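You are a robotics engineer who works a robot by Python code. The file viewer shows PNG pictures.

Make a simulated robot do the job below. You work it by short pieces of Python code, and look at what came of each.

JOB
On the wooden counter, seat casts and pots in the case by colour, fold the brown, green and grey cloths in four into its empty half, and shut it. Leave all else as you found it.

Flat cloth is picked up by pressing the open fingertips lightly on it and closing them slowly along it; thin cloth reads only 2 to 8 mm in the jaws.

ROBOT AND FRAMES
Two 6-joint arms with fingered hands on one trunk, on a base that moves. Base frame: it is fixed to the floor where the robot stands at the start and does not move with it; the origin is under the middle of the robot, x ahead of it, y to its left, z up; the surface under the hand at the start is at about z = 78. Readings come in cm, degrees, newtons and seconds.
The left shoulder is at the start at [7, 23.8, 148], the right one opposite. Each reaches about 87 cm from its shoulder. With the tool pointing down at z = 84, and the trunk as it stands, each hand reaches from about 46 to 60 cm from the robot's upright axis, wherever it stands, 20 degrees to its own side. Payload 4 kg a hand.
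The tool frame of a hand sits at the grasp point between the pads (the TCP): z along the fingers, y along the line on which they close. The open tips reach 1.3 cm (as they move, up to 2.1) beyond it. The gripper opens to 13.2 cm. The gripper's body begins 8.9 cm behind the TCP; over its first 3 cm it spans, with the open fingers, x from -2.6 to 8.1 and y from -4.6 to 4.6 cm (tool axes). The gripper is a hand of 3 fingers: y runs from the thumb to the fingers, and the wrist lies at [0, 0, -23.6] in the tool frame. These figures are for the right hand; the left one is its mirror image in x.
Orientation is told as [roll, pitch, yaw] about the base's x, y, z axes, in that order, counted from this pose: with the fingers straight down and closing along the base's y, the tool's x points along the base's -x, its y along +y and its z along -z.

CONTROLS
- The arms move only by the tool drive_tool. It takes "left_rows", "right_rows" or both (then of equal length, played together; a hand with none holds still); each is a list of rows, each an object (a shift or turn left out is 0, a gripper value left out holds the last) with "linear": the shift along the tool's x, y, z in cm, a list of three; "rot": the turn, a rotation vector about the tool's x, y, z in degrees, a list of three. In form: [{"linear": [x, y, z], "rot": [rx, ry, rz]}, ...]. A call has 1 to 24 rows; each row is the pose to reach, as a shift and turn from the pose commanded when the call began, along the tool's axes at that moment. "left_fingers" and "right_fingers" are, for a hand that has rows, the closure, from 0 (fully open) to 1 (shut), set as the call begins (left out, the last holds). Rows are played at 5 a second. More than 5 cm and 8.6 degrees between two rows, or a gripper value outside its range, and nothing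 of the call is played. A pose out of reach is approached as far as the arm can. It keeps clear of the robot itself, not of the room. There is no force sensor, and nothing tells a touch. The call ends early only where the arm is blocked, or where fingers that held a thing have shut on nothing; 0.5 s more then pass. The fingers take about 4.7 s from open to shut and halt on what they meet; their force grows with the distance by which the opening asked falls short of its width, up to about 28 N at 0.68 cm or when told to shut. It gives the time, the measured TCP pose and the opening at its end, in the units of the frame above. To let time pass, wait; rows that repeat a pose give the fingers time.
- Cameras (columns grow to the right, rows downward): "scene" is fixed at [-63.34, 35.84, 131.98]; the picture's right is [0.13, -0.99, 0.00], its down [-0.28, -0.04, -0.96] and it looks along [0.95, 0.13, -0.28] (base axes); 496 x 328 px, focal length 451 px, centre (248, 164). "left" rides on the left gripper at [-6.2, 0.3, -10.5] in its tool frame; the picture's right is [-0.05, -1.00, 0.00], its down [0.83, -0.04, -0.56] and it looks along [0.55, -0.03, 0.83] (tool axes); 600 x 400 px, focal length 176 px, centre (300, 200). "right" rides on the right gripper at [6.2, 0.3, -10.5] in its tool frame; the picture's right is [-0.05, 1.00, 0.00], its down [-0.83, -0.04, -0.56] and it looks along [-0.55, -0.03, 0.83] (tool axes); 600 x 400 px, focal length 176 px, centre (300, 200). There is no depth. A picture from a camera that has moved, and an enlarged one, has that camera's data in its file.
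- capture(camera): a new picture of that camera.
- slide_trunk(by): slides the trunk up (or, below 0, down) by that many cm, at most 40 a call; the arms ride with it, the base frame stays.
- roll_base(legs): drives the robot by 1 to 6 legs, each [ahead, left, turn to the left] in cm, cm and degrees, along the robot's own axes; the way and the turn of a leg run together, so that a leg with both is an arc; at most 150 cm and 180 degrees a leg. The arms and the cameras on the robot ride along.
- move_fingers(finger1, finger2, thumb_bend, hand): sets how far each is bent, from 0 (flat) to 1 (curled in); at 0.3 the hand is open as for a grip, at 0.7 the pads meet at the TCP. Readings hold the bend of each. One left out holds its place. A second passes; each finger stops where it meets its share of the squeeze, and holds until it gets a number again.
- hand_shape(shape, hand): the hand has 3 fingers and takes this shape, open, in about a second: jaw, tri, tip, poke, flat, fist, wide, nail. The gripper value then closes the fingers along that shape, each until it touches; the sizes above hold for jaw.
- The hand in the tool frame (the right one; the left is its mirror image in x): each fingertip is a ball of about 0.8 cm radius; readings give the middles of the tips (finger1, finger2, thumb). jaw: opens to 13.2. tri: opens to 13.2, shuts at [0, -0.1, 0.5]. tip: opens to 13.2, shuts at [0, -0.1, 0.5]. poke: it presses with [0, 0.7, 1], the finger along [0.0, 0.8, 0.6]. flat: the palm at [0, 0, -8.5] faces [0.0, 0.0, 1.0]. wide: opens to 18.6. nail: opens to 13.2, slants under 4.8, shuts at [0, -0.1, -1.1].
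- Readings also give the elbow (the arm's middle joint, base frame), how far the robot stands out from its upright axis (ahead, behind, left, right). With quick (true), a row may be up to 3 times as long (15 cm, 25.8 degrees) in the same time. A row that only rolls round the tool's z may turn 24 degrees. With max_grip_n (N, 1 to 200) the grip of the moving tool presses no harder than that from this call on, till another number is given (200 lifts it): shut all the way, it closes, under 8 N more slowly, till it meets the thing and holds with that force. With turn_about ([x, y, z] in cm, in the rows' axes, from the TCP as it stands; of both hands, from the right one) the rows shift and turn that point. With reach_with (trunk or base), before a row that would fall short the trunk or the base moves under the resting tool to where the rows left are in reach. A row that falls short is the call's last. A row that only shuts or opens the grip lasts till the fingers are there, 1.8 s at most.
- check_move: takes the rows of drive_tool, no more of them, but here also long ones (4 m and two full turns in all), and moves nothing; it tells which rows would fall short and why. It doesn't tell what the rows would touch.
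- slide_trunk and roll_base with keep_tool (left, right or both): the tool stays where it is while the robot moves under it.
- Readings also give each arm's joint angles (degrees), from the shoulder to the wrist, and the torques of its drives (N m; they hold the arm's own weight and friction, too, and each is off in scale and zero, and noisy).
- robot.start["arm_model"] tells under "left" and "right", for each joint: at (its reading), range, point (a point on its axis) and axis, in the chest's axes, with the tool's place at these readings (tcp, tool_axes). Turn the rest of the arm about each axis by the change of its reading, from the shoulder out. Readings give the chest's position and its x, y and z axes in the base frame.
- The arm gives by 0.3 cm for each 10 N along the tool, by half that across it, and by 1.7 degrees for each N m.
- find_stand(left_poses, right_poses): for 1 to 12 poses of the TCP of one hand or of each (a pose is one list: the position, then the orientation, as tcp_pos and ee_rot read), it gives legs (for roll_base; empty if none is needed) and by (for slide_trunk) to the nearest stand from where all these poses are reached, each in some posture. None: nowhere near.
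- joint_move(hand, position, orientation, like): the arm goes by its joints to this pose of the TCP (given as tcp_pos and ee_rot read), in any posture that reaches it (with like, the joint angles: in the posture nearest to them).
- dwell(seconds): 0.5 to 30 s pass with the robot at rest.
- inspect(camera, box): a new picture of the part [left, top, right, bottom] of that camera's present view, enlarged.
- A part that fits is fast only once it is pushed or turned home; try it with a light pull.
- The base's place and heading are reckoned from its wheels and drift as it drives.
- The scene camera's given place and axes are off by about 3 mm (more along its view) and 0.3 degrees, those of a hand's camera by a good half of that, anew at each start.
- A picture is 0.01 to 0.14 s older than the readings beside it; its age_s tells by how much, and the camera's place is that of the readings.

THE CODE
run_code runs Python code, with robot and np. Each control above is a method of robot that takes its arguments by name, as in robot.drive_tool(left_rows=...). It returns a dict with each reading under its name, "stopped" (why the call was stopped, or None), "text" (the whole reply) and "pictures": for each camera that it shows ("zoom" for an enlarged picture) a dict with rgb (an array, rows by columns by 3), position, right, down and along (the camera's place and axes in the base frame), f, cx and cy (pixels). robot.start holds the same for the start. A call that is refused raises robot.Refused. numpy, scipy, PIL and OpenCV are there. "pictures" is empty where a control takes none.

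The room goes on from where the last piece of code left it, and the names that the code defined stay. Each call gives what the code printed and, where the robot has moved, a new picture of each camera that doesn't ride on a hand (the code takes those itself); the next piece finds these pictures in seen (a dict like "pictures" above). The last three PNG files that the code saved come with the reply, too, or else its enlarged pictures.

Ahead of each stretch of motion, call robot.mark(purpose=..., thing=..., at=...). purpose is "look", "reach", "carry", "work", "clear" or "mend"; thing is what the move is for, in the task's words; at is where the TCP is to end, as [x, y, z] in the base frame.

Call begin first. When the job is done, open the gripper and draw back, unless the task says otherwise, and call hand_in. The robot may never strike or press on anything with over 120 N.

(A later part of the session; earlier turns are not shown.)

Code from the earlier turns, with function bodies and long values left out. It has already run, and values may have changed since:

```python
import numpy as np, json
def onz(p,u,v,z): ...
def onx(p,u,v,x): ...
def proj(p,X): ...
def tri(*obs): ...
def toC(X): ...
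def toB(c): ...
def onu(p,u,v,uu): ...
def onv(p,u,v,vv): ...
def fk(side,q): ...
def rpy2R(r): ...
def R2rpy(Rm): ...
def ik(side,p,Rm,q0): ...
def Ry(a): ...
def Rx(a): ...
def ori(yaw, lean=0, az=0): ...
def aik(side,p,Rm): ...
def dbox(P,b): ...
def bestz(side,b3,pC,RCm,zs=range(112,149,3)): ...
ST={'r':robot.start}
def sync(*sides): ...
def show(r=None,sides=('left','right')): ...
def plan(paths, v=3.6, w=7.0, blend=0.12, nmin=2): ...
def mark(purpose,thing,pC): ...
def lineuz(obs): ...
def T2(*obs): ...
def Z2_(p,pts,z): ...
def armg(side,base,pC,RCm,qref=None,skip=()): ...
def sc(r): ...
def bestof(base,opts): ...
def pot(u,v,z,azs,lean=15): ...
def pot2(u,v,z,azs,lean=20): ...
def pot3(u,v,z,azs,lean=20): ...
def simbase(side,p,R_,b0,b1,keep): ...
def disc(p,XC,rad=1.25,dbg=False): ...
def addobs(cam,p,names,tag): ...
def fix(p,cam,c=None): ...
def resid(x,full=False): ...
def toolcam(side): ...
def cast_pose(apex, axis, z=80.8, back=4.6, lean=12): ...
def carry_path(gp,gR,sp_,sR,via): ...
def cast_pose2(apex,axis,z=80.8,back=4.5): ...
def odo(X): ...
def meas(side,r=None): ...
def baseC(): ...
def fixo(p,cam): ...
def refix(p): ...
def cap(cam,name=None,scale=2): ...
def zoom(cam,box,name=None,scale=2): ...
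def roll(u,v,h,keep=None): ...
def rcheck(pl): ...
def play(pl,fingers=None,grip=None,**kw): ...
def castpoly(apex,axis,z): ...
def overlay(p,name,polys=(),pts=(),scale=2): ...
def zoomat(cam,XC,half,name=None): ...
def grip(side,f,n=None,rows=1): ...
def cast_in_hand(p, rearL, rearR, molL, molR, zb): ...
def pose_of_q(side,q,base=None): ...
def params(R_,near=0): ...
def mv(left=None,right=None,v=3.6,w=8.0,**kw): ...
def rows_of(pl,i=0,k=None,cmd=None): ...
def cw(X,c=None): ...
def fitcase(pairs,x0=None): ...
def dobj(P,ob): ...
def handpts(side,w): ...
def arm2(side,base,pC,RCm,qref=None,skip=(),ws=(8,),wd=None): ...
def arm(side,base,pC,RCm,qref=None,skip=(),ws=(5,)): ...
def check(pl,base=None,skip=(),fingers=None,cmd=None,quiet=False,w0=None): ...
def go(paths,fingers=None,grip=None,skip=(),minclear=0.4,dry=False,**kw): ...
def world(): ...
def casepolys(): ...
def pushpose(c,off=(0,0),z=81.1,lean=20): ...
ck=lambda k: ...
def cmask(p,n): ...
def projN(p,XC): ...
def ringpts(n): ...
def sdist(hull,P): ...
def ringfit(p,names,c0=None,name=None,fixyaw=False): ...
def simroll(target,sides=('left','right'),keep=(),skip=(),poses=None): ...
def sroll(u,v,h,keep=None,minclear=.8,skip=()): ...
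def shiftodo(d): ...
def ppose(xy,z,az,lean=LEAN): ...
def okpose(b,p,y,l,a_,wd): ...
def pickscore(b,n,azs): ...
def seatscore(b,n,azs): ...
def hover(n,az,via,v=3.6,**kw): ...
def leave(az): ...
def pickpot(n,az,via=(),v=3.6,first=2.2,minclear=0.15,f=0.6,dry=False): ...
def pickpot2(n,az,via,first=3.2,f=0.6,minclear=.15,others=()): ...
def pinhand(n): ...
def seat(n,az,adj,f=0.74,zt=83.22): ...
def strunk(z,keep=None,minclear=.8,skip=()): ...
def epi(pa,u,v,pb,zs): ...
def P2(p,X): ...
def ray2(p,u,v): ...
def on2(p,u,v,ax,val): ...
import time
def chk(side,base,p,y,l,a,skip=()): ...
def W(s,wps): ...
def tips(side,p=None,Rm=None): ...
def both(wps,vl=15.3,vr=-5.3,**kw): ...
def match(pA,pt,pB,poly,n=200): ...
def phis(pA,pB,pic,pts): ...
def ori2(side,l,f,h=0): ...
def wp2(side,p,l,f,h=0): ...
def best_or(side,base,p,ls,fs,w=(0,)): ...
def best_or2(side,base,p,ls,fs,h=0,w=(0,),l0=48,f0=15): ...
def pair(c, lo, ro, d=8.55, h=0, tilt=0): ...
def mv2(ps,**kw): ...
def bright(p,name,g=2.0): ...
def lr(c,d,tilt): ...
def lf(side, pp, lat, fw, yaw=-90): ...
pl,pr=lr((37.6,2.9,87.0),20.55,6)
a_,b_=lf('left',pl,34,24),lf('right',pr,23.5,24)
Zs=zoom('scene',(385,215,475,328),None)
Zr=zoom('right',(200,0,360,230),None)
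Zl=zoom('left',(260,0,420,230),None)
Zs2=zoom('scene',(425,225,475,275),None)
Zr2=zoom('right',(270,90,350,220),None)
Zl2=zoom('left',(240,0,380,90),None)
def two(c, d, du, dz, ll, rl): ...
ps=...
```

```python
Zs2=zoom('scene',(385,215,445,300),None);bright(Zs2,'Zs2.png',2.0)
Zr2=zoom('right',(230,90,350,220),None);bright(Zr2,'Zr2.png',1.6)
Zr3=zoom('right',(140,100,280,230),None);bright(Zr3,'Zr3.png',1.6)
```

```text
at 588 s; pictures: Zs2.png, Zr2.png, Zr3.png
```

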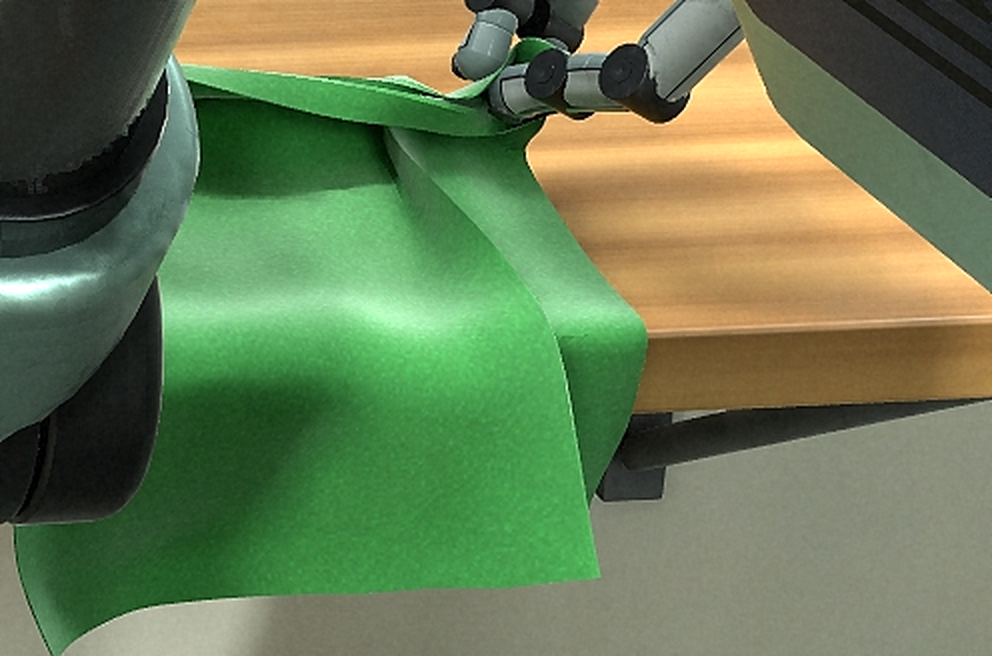

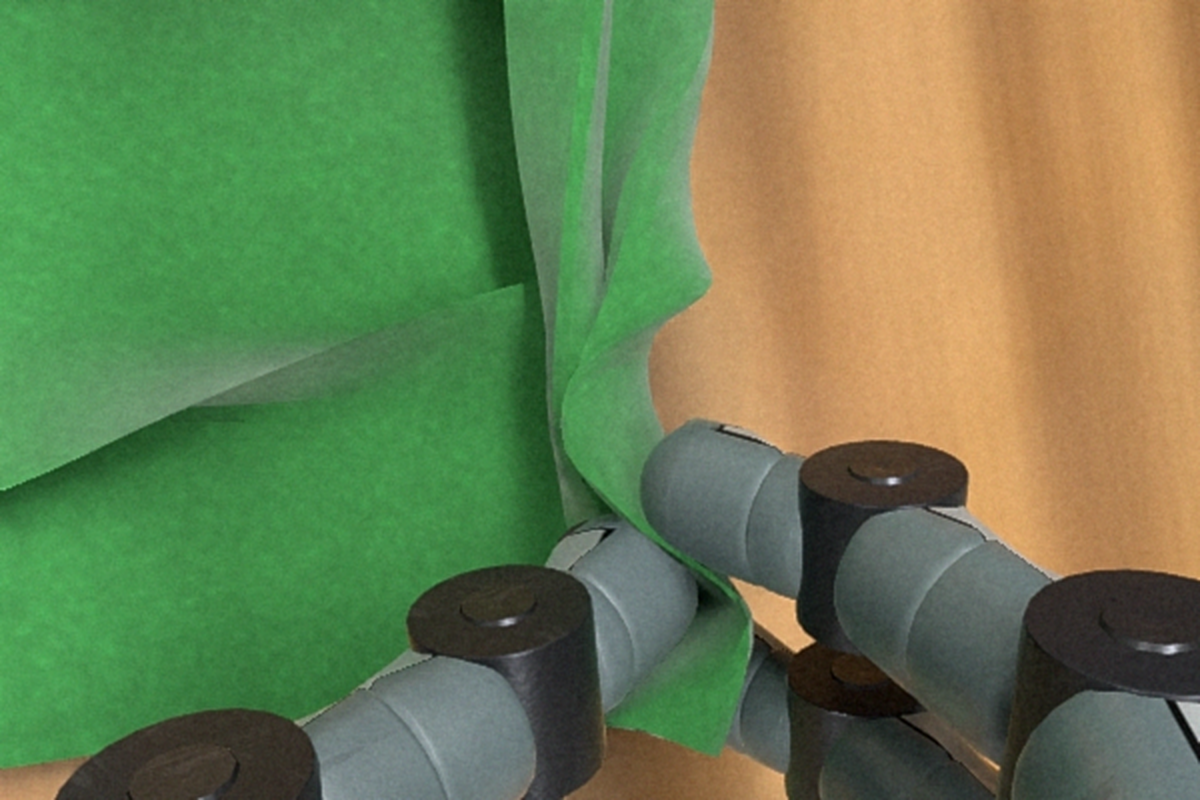

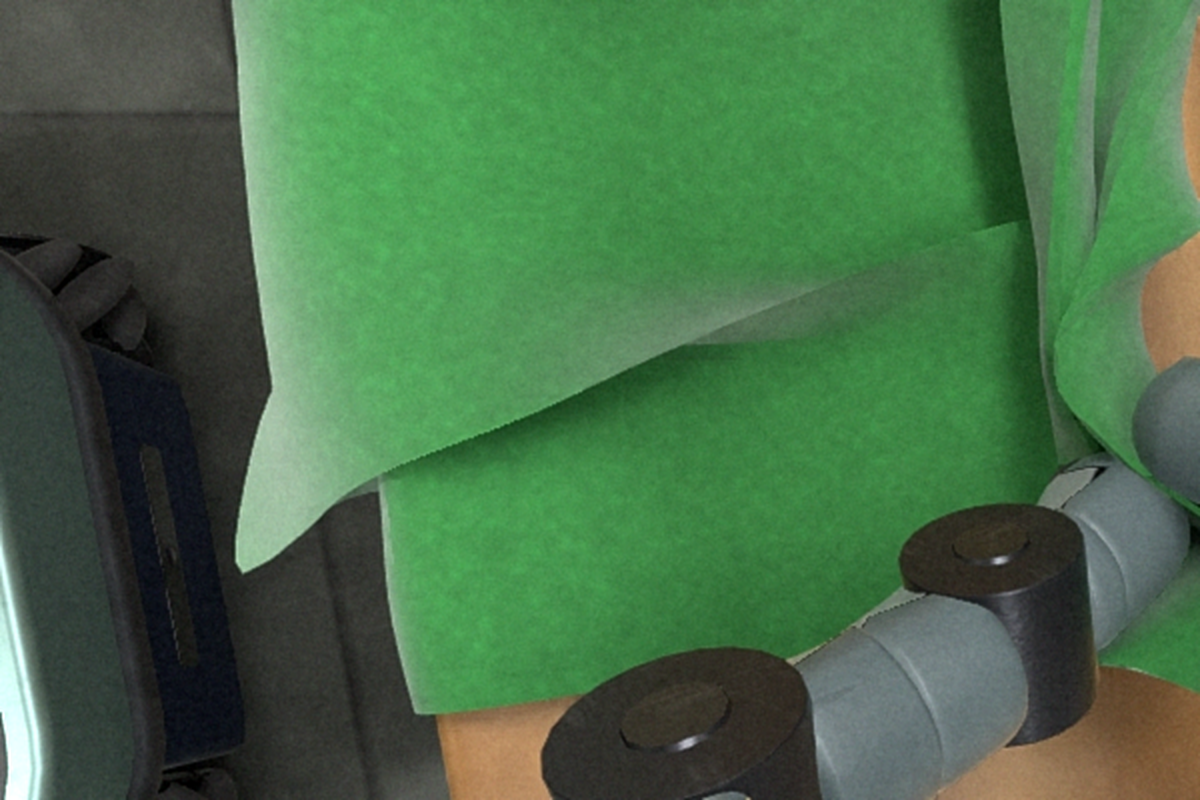

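```python
def turn(wp,h,dp=(0,0,0)):
    p,y,l,a=wp;z0=ori(y,l,a)[:,2];z1=ori(y+h,l,a+h)[:,2]
    return (np.array(p)+0.55*z0-0.55*z1+np.array(dp),y+h,l,a+h)
a_,b_=two((53.2,6.6,83.2),20.2,0.2,0.7,(32,25),(33,25))
b_=turn(b_,35);print(a_,b_)
mark('mend','green cloth',b_[0])
r=mv(left=[a_],right=[b_],v=1.5,w=6)
time.sleep(.5)
Zs2=zoom('scene',(385,215,445,300),None);bright(Zs2,'Zs2.png',2.0)
R60=cap('right','R60.png')
```

```text
(array([53.1 , 16.96, 83.98]), -90, np.float64(37.94291289867211), np.float64(-53.26792445498018)) (array([53.1 , -3.84, 83.28]), -55, np.float64(38.641741266147676), np.float64(89.31973152054131))
left 7 rows; [('cright', 2.42, 'f1', 7), ('cfront', 2.5, 'f1', 7)] margin (21.8, 1, array([ 27.,  -1.,   0.,  81.,  29., -84.,   3.])) dq 2 end [ 28.   0.   0.  80.  30. -84.   3.]
right 7 rows; [] margin (14.2, 1, array([ 24.,  -4.,   0.,  84.,  28., -85.,   2.])) dq 8 end [ 47.  -0.   0.  46.  38. -92. -33.]
t 590.0 stopped None base [-10.9   5.   -0.  122.7]
  left [53.1  16.95 83.82] z [ 0.36 -0.49 -0.79] y [0.93 0.1  0.36] w 0.0 q [27.9, -0.2, 0.0, 80.3, 29.6, -84.2, 3.5] err [ 0.01 -0.02 -0.16]
  right [53.13 -3.83 83.13] z [ 0.    0.63 -0.78] y [0.82 0.44 0.36] w 0.0 q [46.7, -0.2, 0.0, 46.8, 38.6, -92.2, -32.7] err [ 0.04  0.01 -0.15]
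at 590 s; pictures: scene, Zs2.png, R60.png
```

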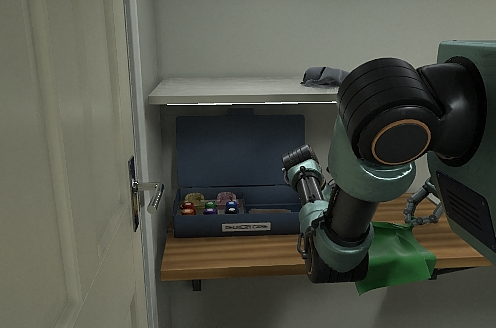

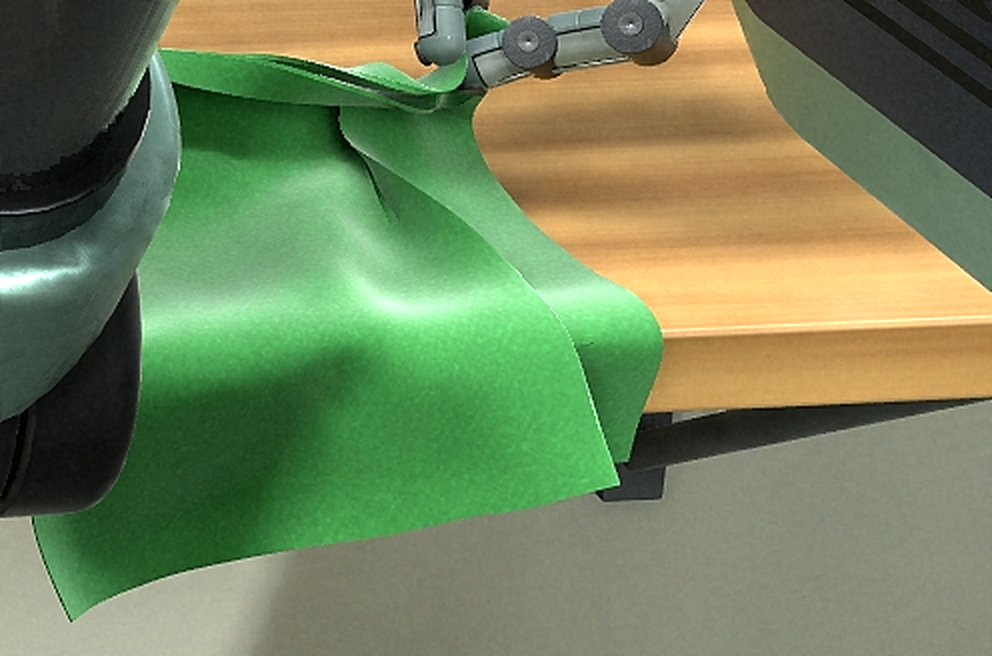

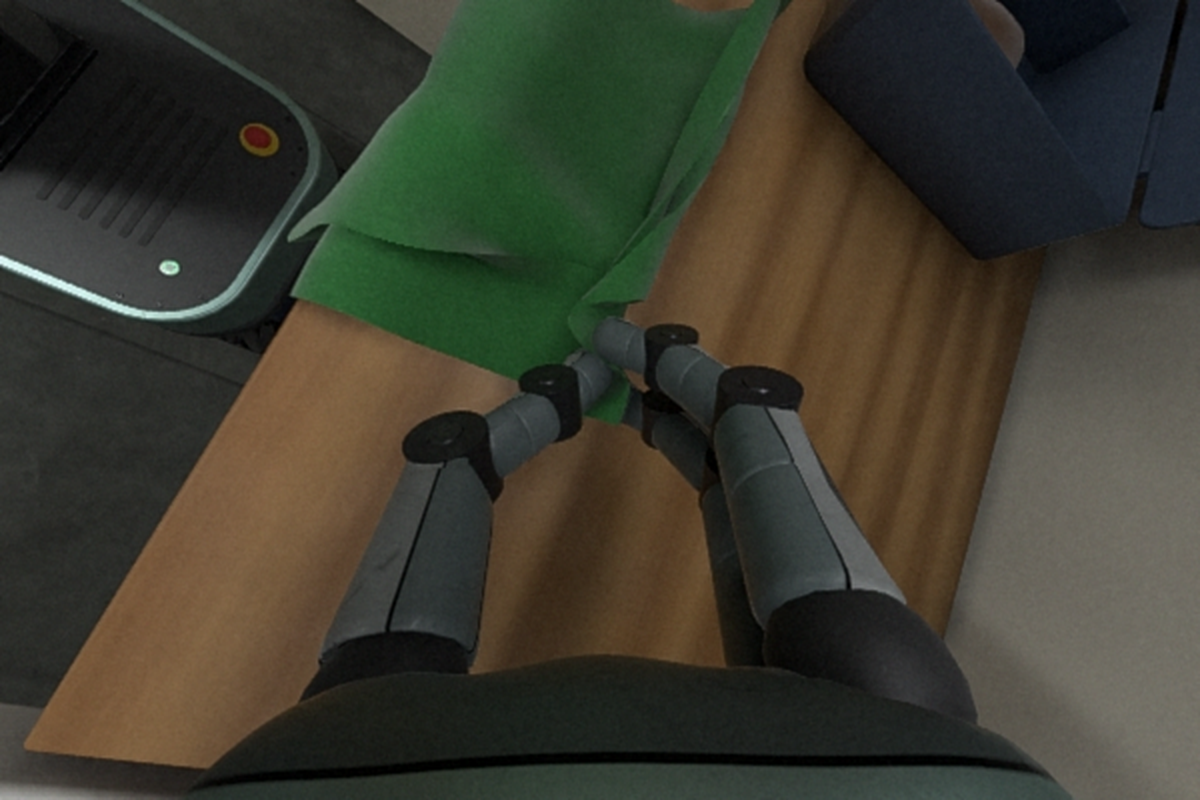

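```python
Zr2=zoom('right',(200,85,330,175),None);bright(Zr2,'Zr2.png',2.0)
Zr3=zoom('right',(130,80,250,160),None);bright(Zr3,'Zr3.png',2.0)
L60=cap('left','L60.png')
```

```text
at 590 s; pictures: Zr2.png, Zr3.png, L60.png
```

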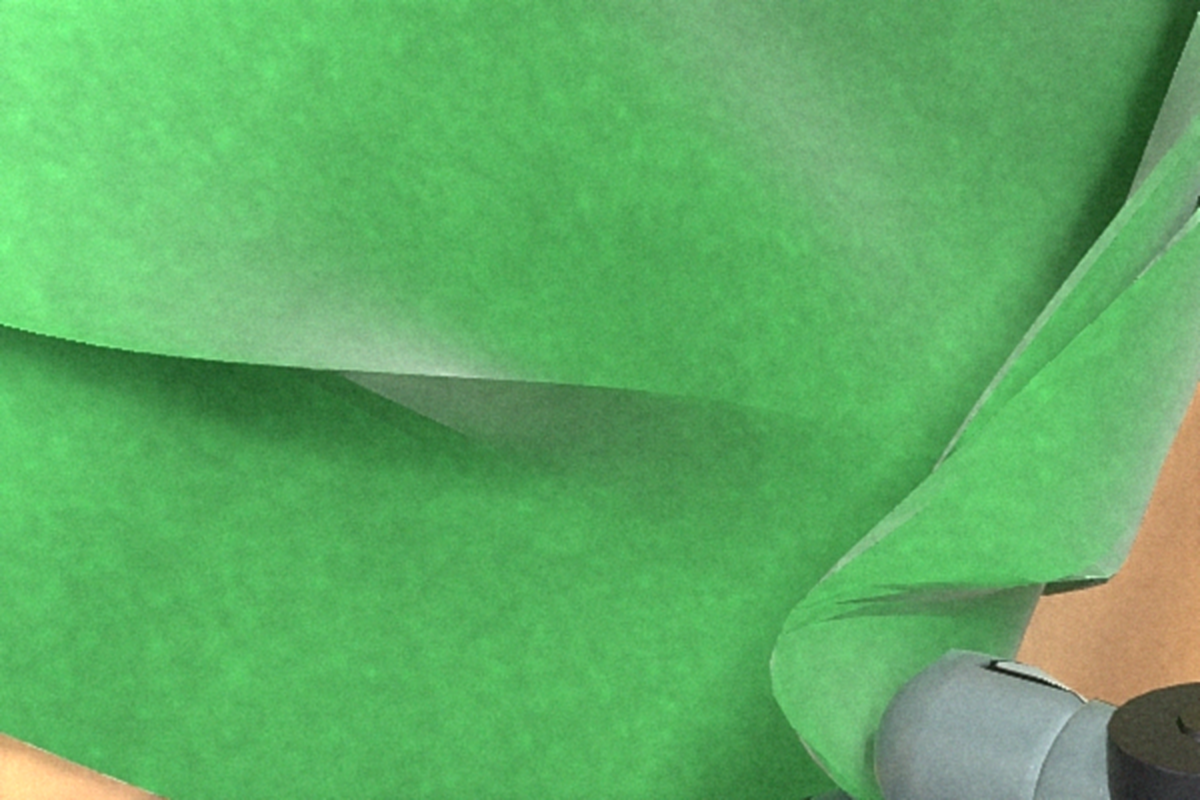

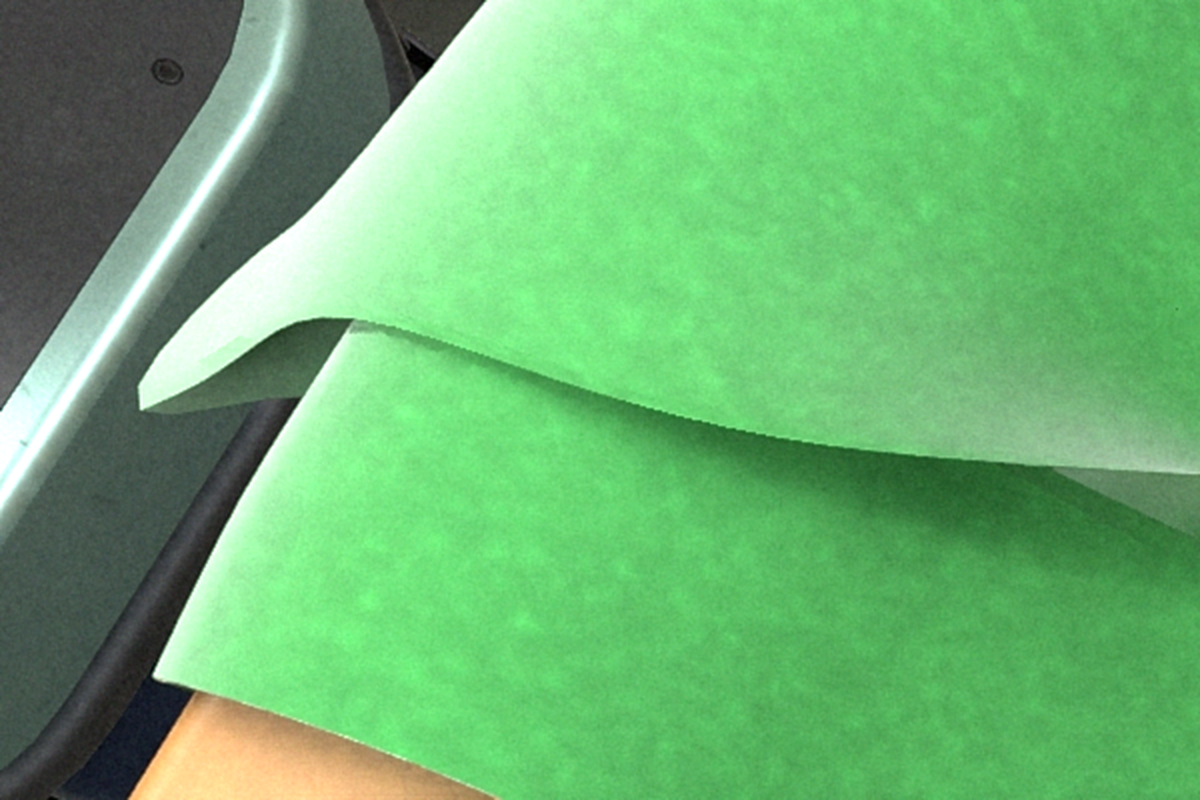

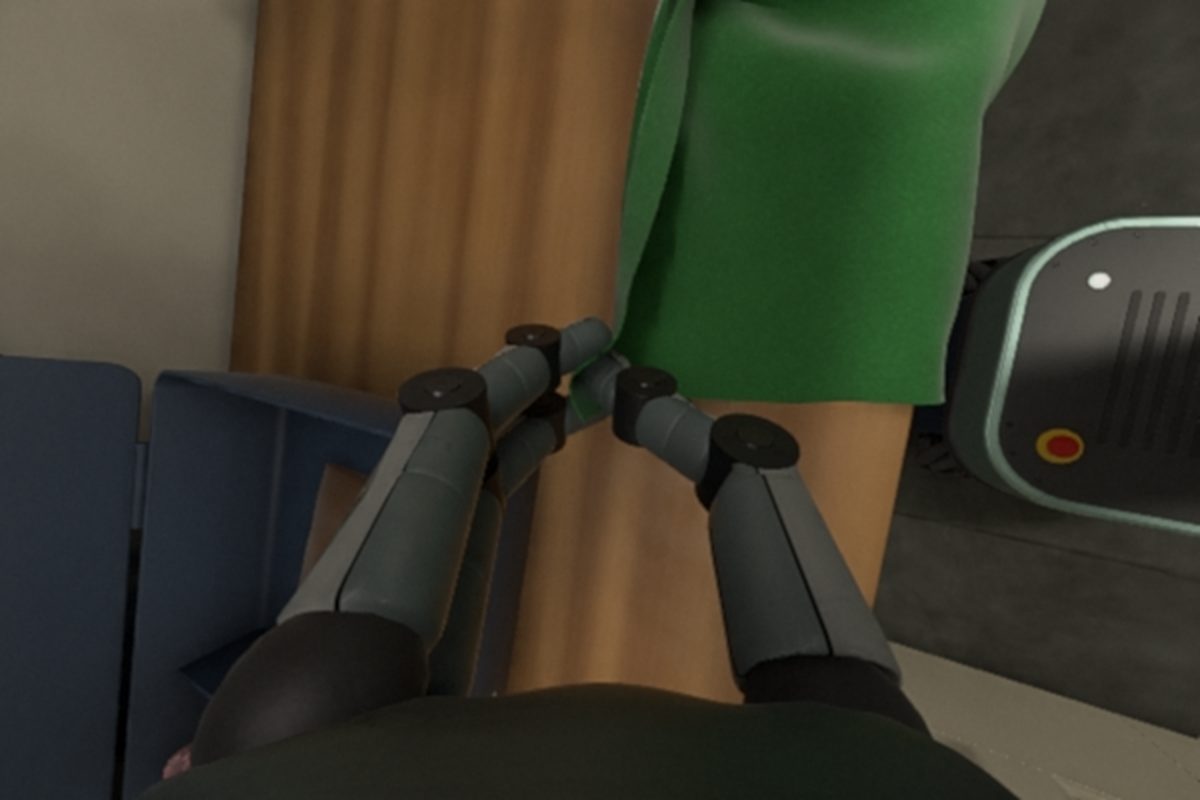

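```python
print('left edge',on2(L60,912,402,2,78.2),on2(L60,720,402,2,78.3))
print('right edge',on2(R60,297,300,2,78.2),on2(R60,500,372,2,78.3))
print('ridge',on2(R60,330,226,2,79.2),on2(R60,420,250,2,79.5),on2(R60,500,257,2,80))
for pt in [(72,622),(620,484),(628,460)]:
    print(pt,on2(Zs2,*pt,0,40.5),on2(Zs2,*pt,0,39))
print(T2((Zs2,620,484),(Zr3,141,409)))
```

```text
left edge [42.31 16.1  78.2 ] [49.25 17.25 78.3 ]
right edge [42.52 -5.41 78.2 ] [50.27 -4.49 78.3 ]
ridge [42.64 -2.52 79.2 ] [45.57 -1.75 79.5 ] [48.24 -0.53 80.  ]
(72, 622) [40.5  13.65 69.21] [39.   14.21 70.2 ]
(620, 484) [40.5  -3.99 73.27] [39.   -3.16 74.2 ]
(628, 460) [40.5  -4.16 74.13] [39.   -3.32 75.04]
(array([39.14, -3.07, 74.14]), [0.15, 0.15])
at 590 s; pictures: none, as the robot has not moved
```

```python
b_=lf('right',(52.6,-5.1,82.85),33,25);print(b_)
mark('mend','green cloth',b_[0])
r=mv(right=[b_],v=0.6,w=5,grip=2)
time.sleep(.5)
print(ST['r']['left_fingertips'],ST['r']['right_fingertips'])
Zs2=zoom('scene',(385,215,445,300),None);bright(Zs2,'Zs2.png',2.0)
R61=cap('right','R61.png');L61=cap('left','L61.png')
```

```text
(array([52.4 , -5.38, 83.28]), -90, np.float64(38.641741266147676), np.float64(54.31973152054131))
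right 9 rows; [] margin (17.9, 9, array([ 26.,  -2.,   0.,  81.,  28., -83.,   3.])) dq 6 end [ 26.  -2.   0.  81.  28. -83.   3.]
t 592.5 stopped None base [-11.    5.   -0.  122.7]
  right [52.34 -5.22 83.23] z [ 0.36  0.51 -0.78] y [ 0.93 -0.11  0.36] w 0.0 q [26.2, -2.2, 0.0, 81.1, 28.7, -83.2, 3.4] err [-0.06  0.16 -0.05]
[[-1.26, 0.52, 0.72], [1.23, 0.15, 0.52], [0.02, -0.15, 0.46]] [[1.22, 0.71, 0.66], [-1.17, 0.62, 0.64], [0.06, -0.57, 0.49]]
at 593 s; pictures: scene, Zs2.png, R61.png, L61.png
```

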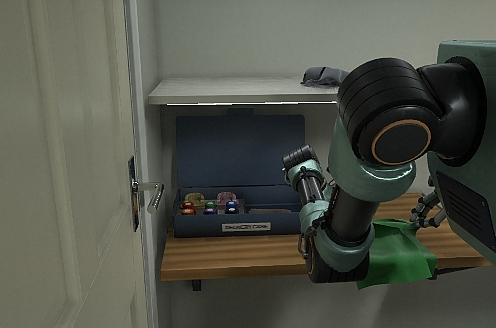

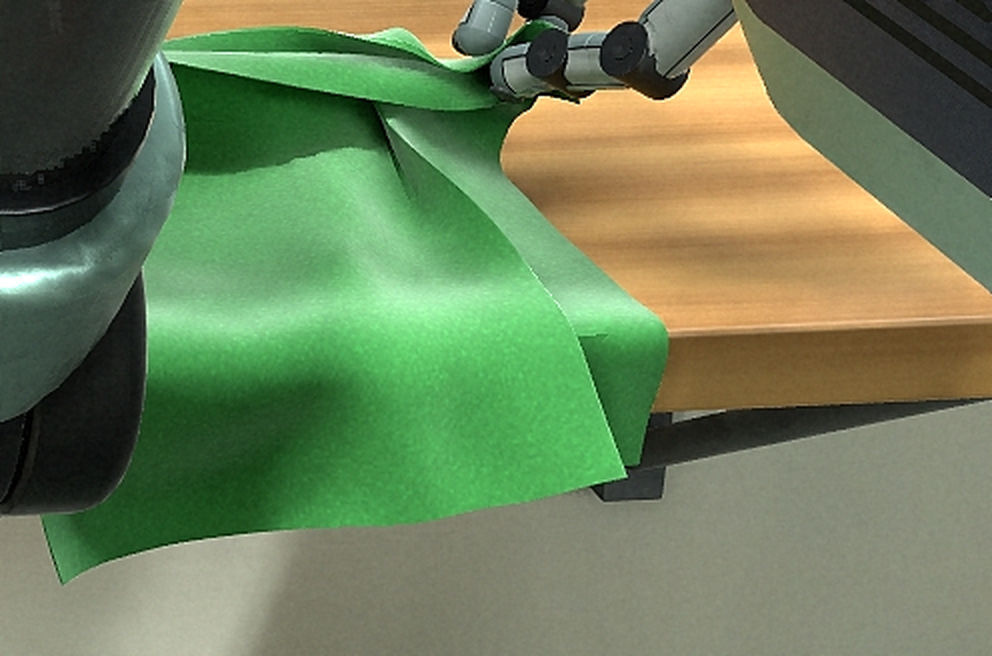

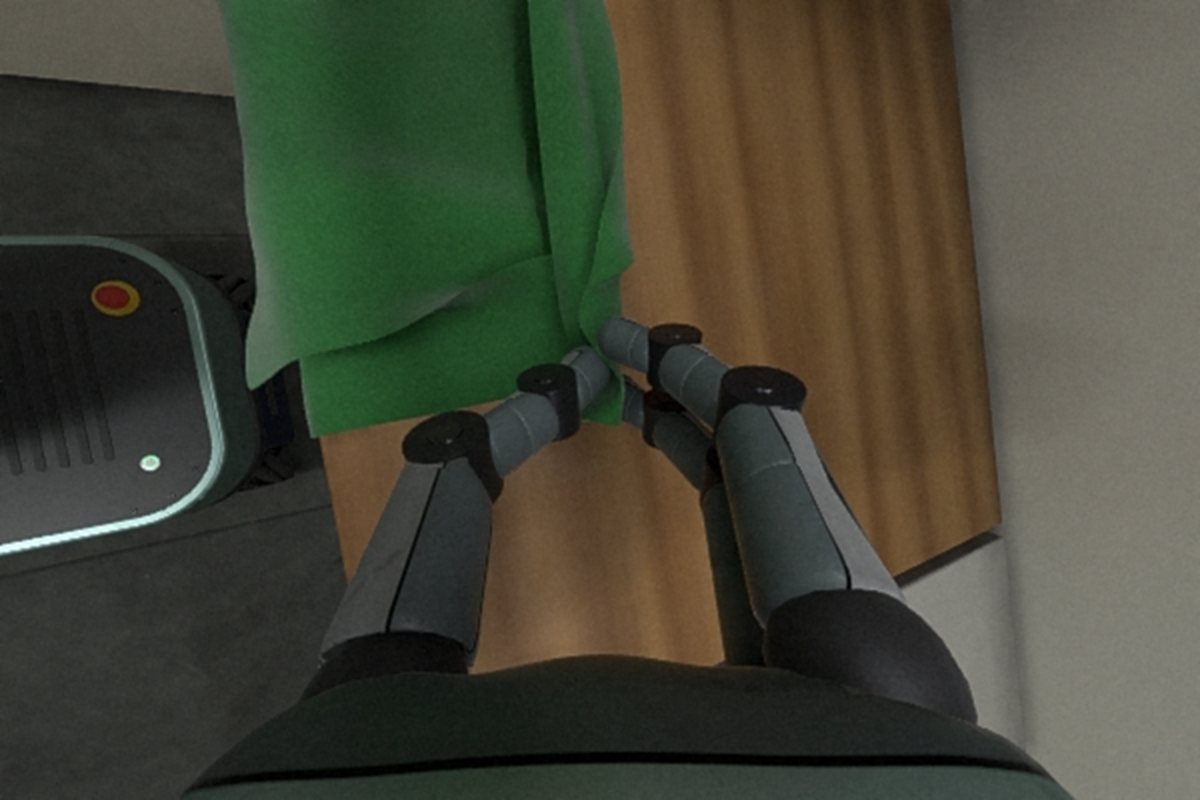

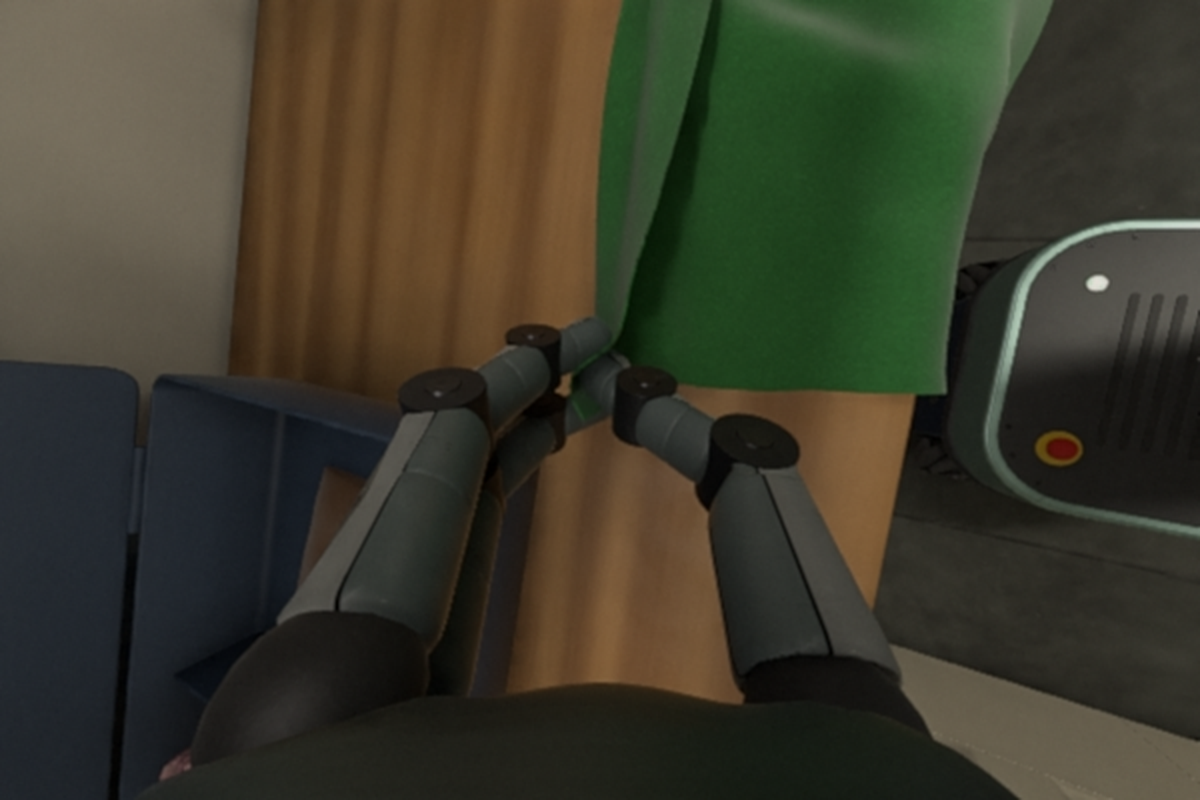

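```python
ps=[two((52.3,6.2,85.0),19.3,0.6,1.0,(33,24),(34,24)),two((47,5.6,91.5),18.6,0.3,1.6,(35,22),(37,22)),two((40,5.2,96.5),18.4,0,2.0,(36,20),(39,20)),two((35.5,5,97.5),18.4,0,2.0,(36,20),(39,20))]
mark('mend','green cloth',ps[-1][1][0])
r=mv2(ps,v=2.8,w=6,grip=200)
time.sleep(1.2)
S62=cap('scene','S62.png');R62=cap('right','R62.png');L62=cap('left','L62.png')
```

```text
left 10 rows; [('cright', 2.98, 'f1', 1)] margin (-4.6, 10, array([  17.,   -3.,    0.,  128.,   37., -120.,   26.])) dq 6 end [  17.   -3.    0.  128.   37. -120.   26.]
right 10 rows; [] margin (1.3, 10, array([  14.,   -1.,    0.,  126.,   41., -114.,   26.])) dq 6 end [  14.   -1.    0.  126.   41. -114.   26.]
NOT RUN: left hand would fall short: row 9, 10 (row 9: joint 5 at its end (1 is at the shoulder); short by 2.0 cm and 1.0 degrees; the last pose is in reach with the trunk moved by 5.0 cm; with reach_with the robot looks for a place from which the rows are in reach)
at 593 s; pictures: scene, S62.png, R62.png, L62.png
```

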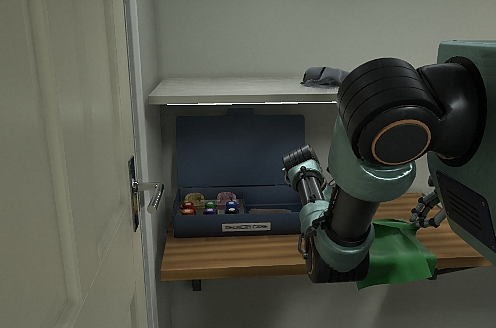

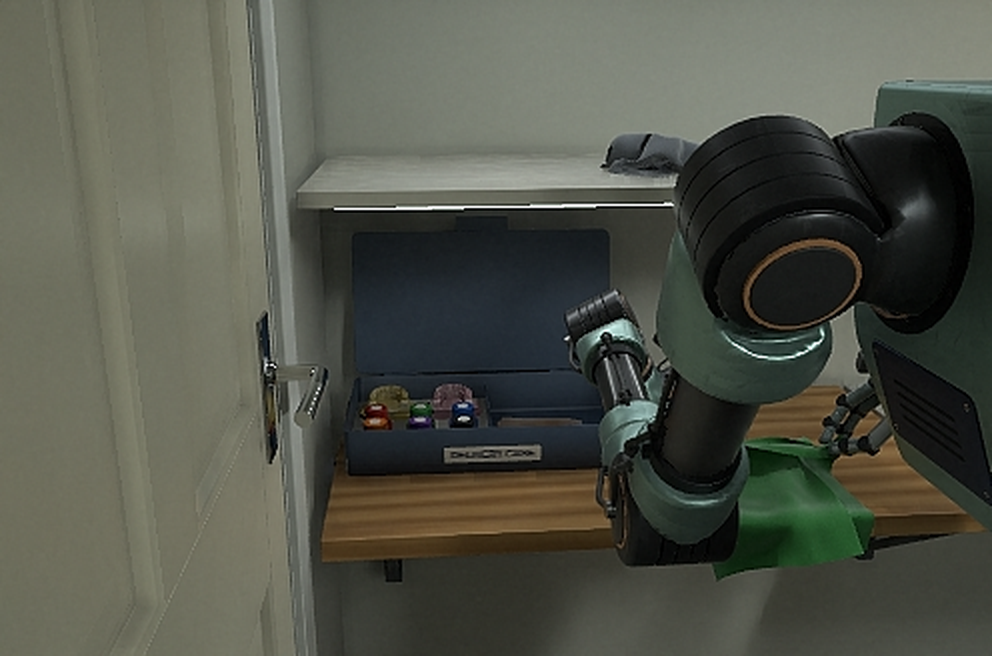

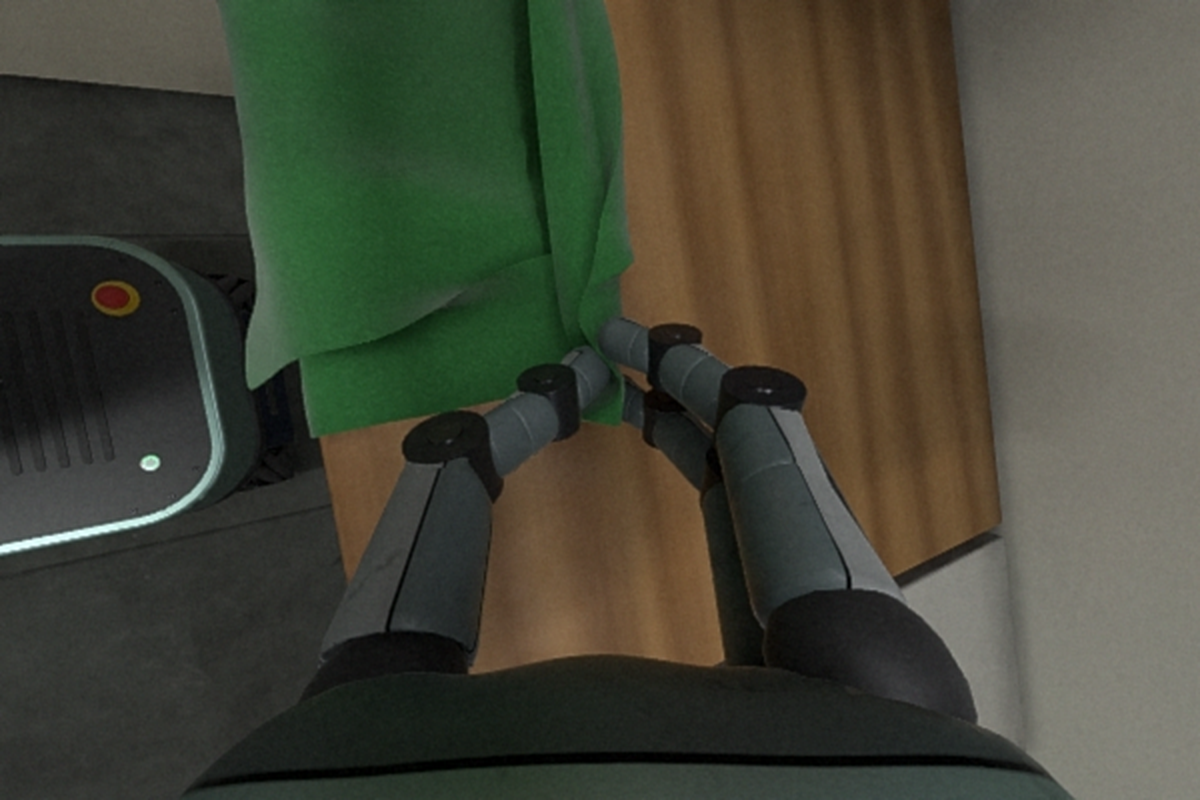

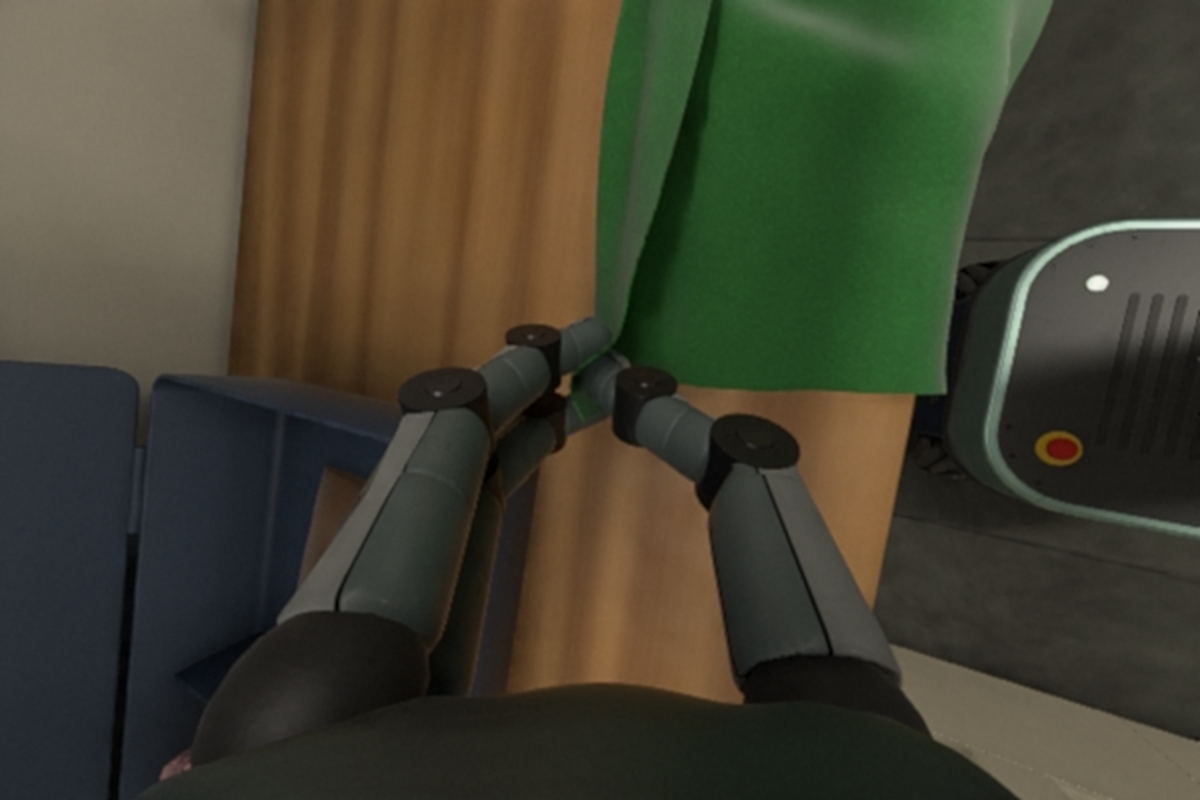

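```python
ps=[two((52.3,6.0,85.0),18.6,0.8,1.2,(34,24),(37,24))]
mark('mend','green cloth',ps[-1][1][0])
r=mv2(ps,v=1.2,w=6,grip=200)
time.sleep(.6)
Zs2=zoom('scene',(385,205,445,290),None);bright(Zs2,'Zs2.png',2.0)
R62=cap('right','R62.png');L62=cap('left','L62.png')
```

```text
left 4 rows; [('cright', 2.59, 'f1', 1), ('cfront', 2.67, 'f1', 1)] margin (22.1, 4, array([ 29.,  -1.,   0.,  82.,  31., -87.,   5.])) dq 2 end [ 29.  -1.   0.  82.  31. -87.   5.]
right 4 rows; [] margin (17.0, 4, array([ 27.,  -3.,   0.,  81.,  32., -85.,   5.])) dq 2 end [ 27.  -3.   0.  81.  32. -85.   5.]
t 593.9 stopped None base [-11.    5.   -0.  122.7]
  left [52.47 15.62 85.91] z [ 0.34 -0.53 -0.78] y [0.93 0.1  0.34] w 0.0 q [28.4, -1.0, 0.0, 82.7, 30.8, -87.5, 5.4] err [-0.04  0.06 -0.12]
  right [51.69 -3.67 84.7 ] z [ 0.34  0.56 -0.76] y [ 0.94 -0.11  0.33] w 0.0 q [26.5, -2.7, 0.0, 82.3, 31.7, -85.4, 4.9] err [-0.02 -0.09 -0.11]
at 594 s; pictures: scene, Zs2.png, R62.png, L62.png
```

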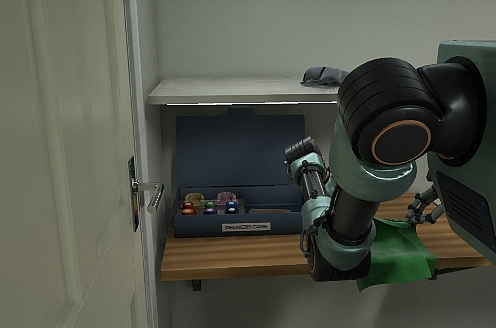

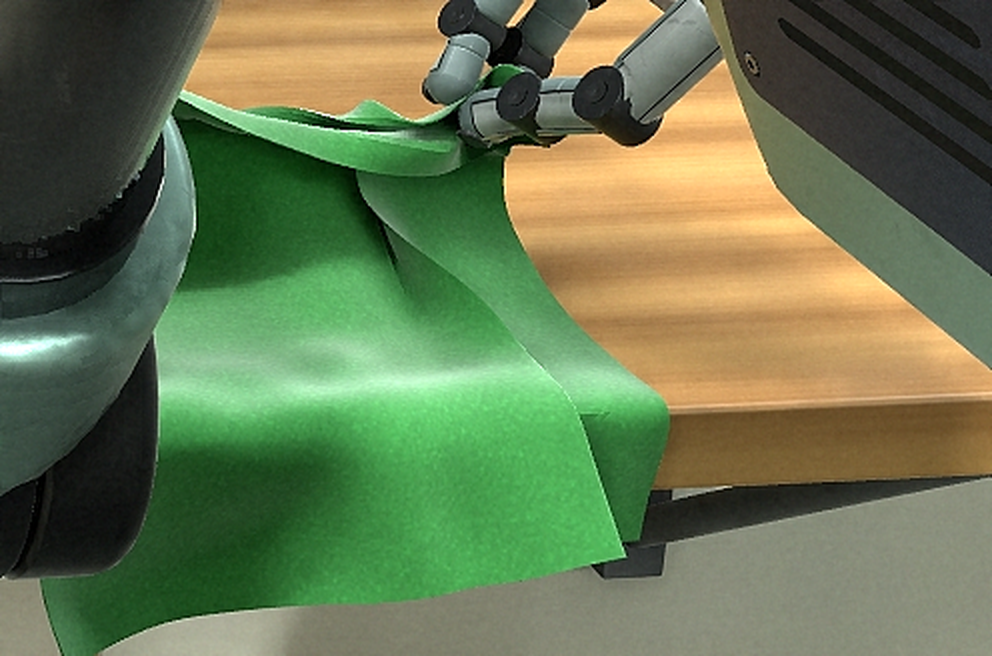

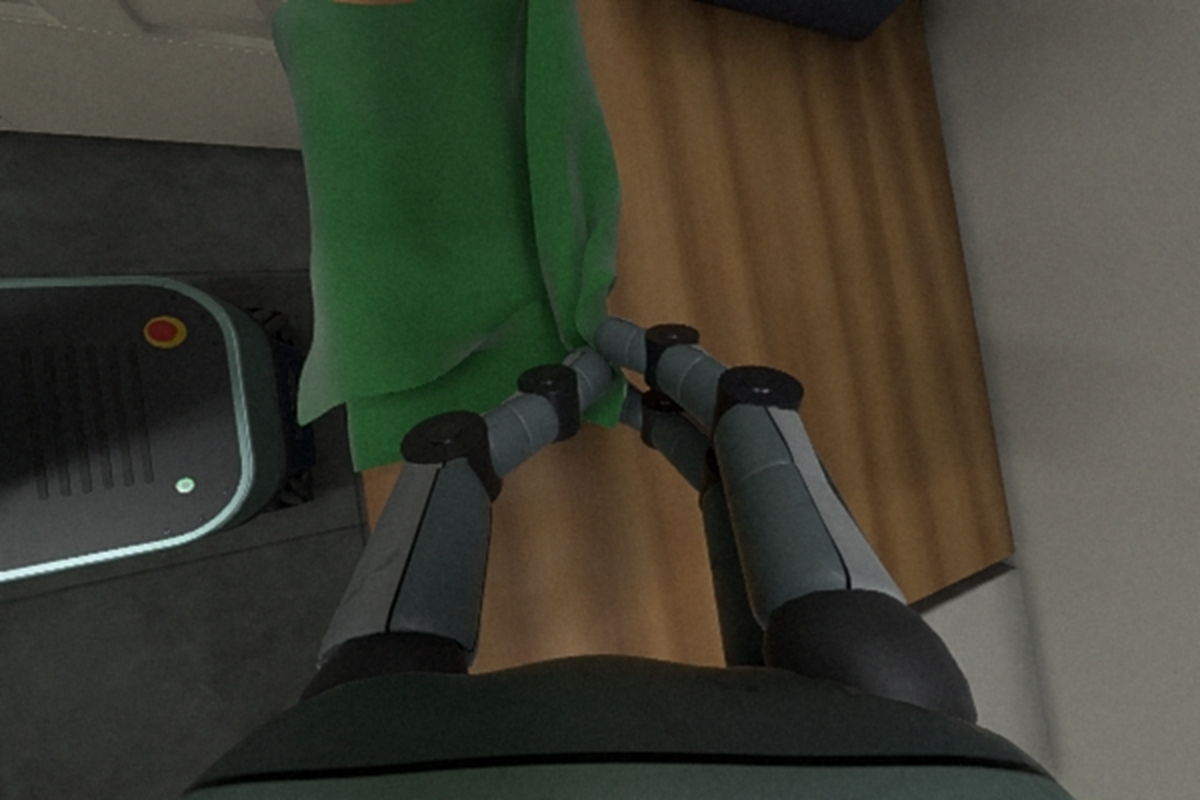

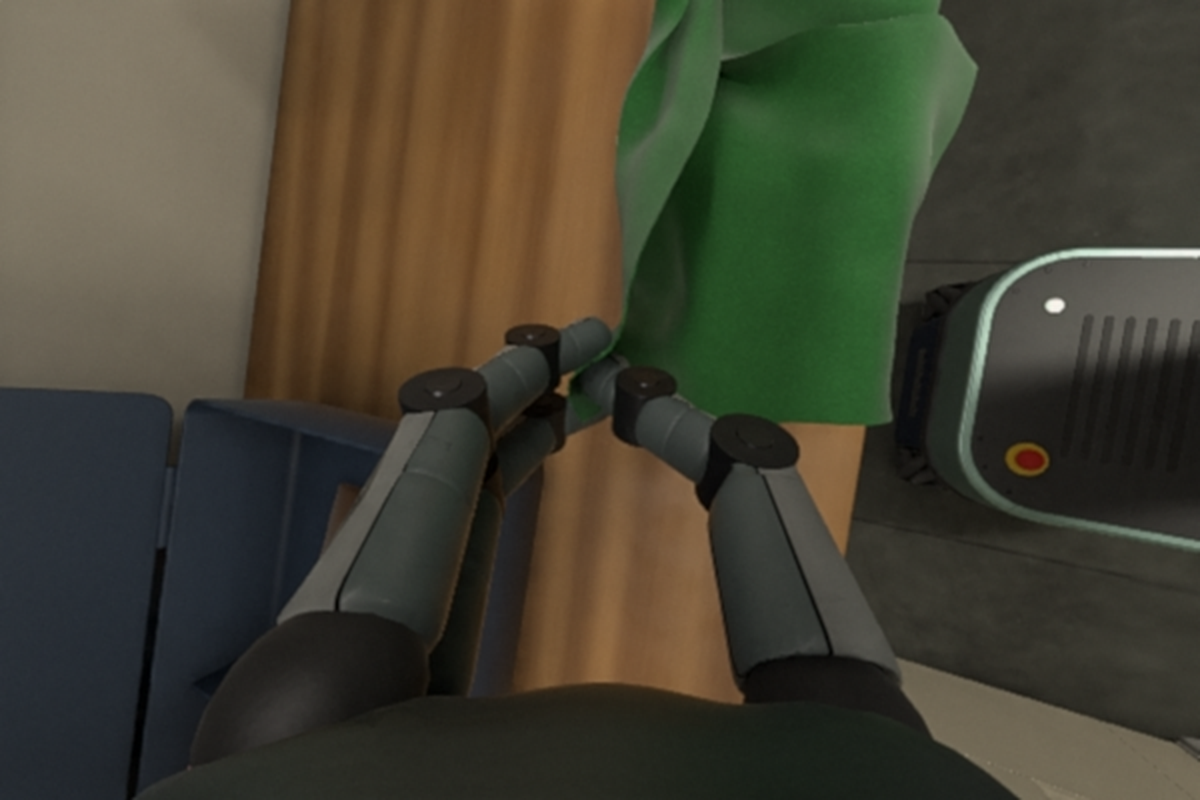

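```python
mark('mend','green cloth',(50,-9,90))
grip('right',1-2.6/13.2)
r=mv(right=[((51.2,-5.5,87),-90,41,59),((49.5,-8.5,90.5),-90,41,59)],v=2.0,w=6)
time.sleep(.6)
Zs2=zoom('scene',(385,205,445,290),None);bright(Zs2,'Zs2.png',2.0)
R63=cap('right','R63.png');L63=cap('left','L63.png')
```

```text
t 594.8 right w 2.8 tips [[1.24, 2.05, 0.5], [-1.14, 2.11, 0.49], [0.02, -2.29, 0.37]] pos [51.7  -3.7  84.69]
right 5 rows; [] margin (18.0, 1, array([ 27.,  -2.,   0.,  82.,  32., -86.,   5.])) dq 4 end [ 26.   5.   0.  93.  39. -94.  11.]
t 597.1 stopped None base [-11.    4.9  -0.  122.7]
  right [49.49 -8.51 90.45] z [ 0.34  0.56 -0.76] y [ 0.94 -0.11  0.33] w 2.77 q [26.1, 5.2, 0.0, 93.7, 39.6, -94.5, 11.1] err [-0.01 -0.01 -0.05]
at 597 s; pictures: scene, Zs2.png, R63.png, L63.png
```

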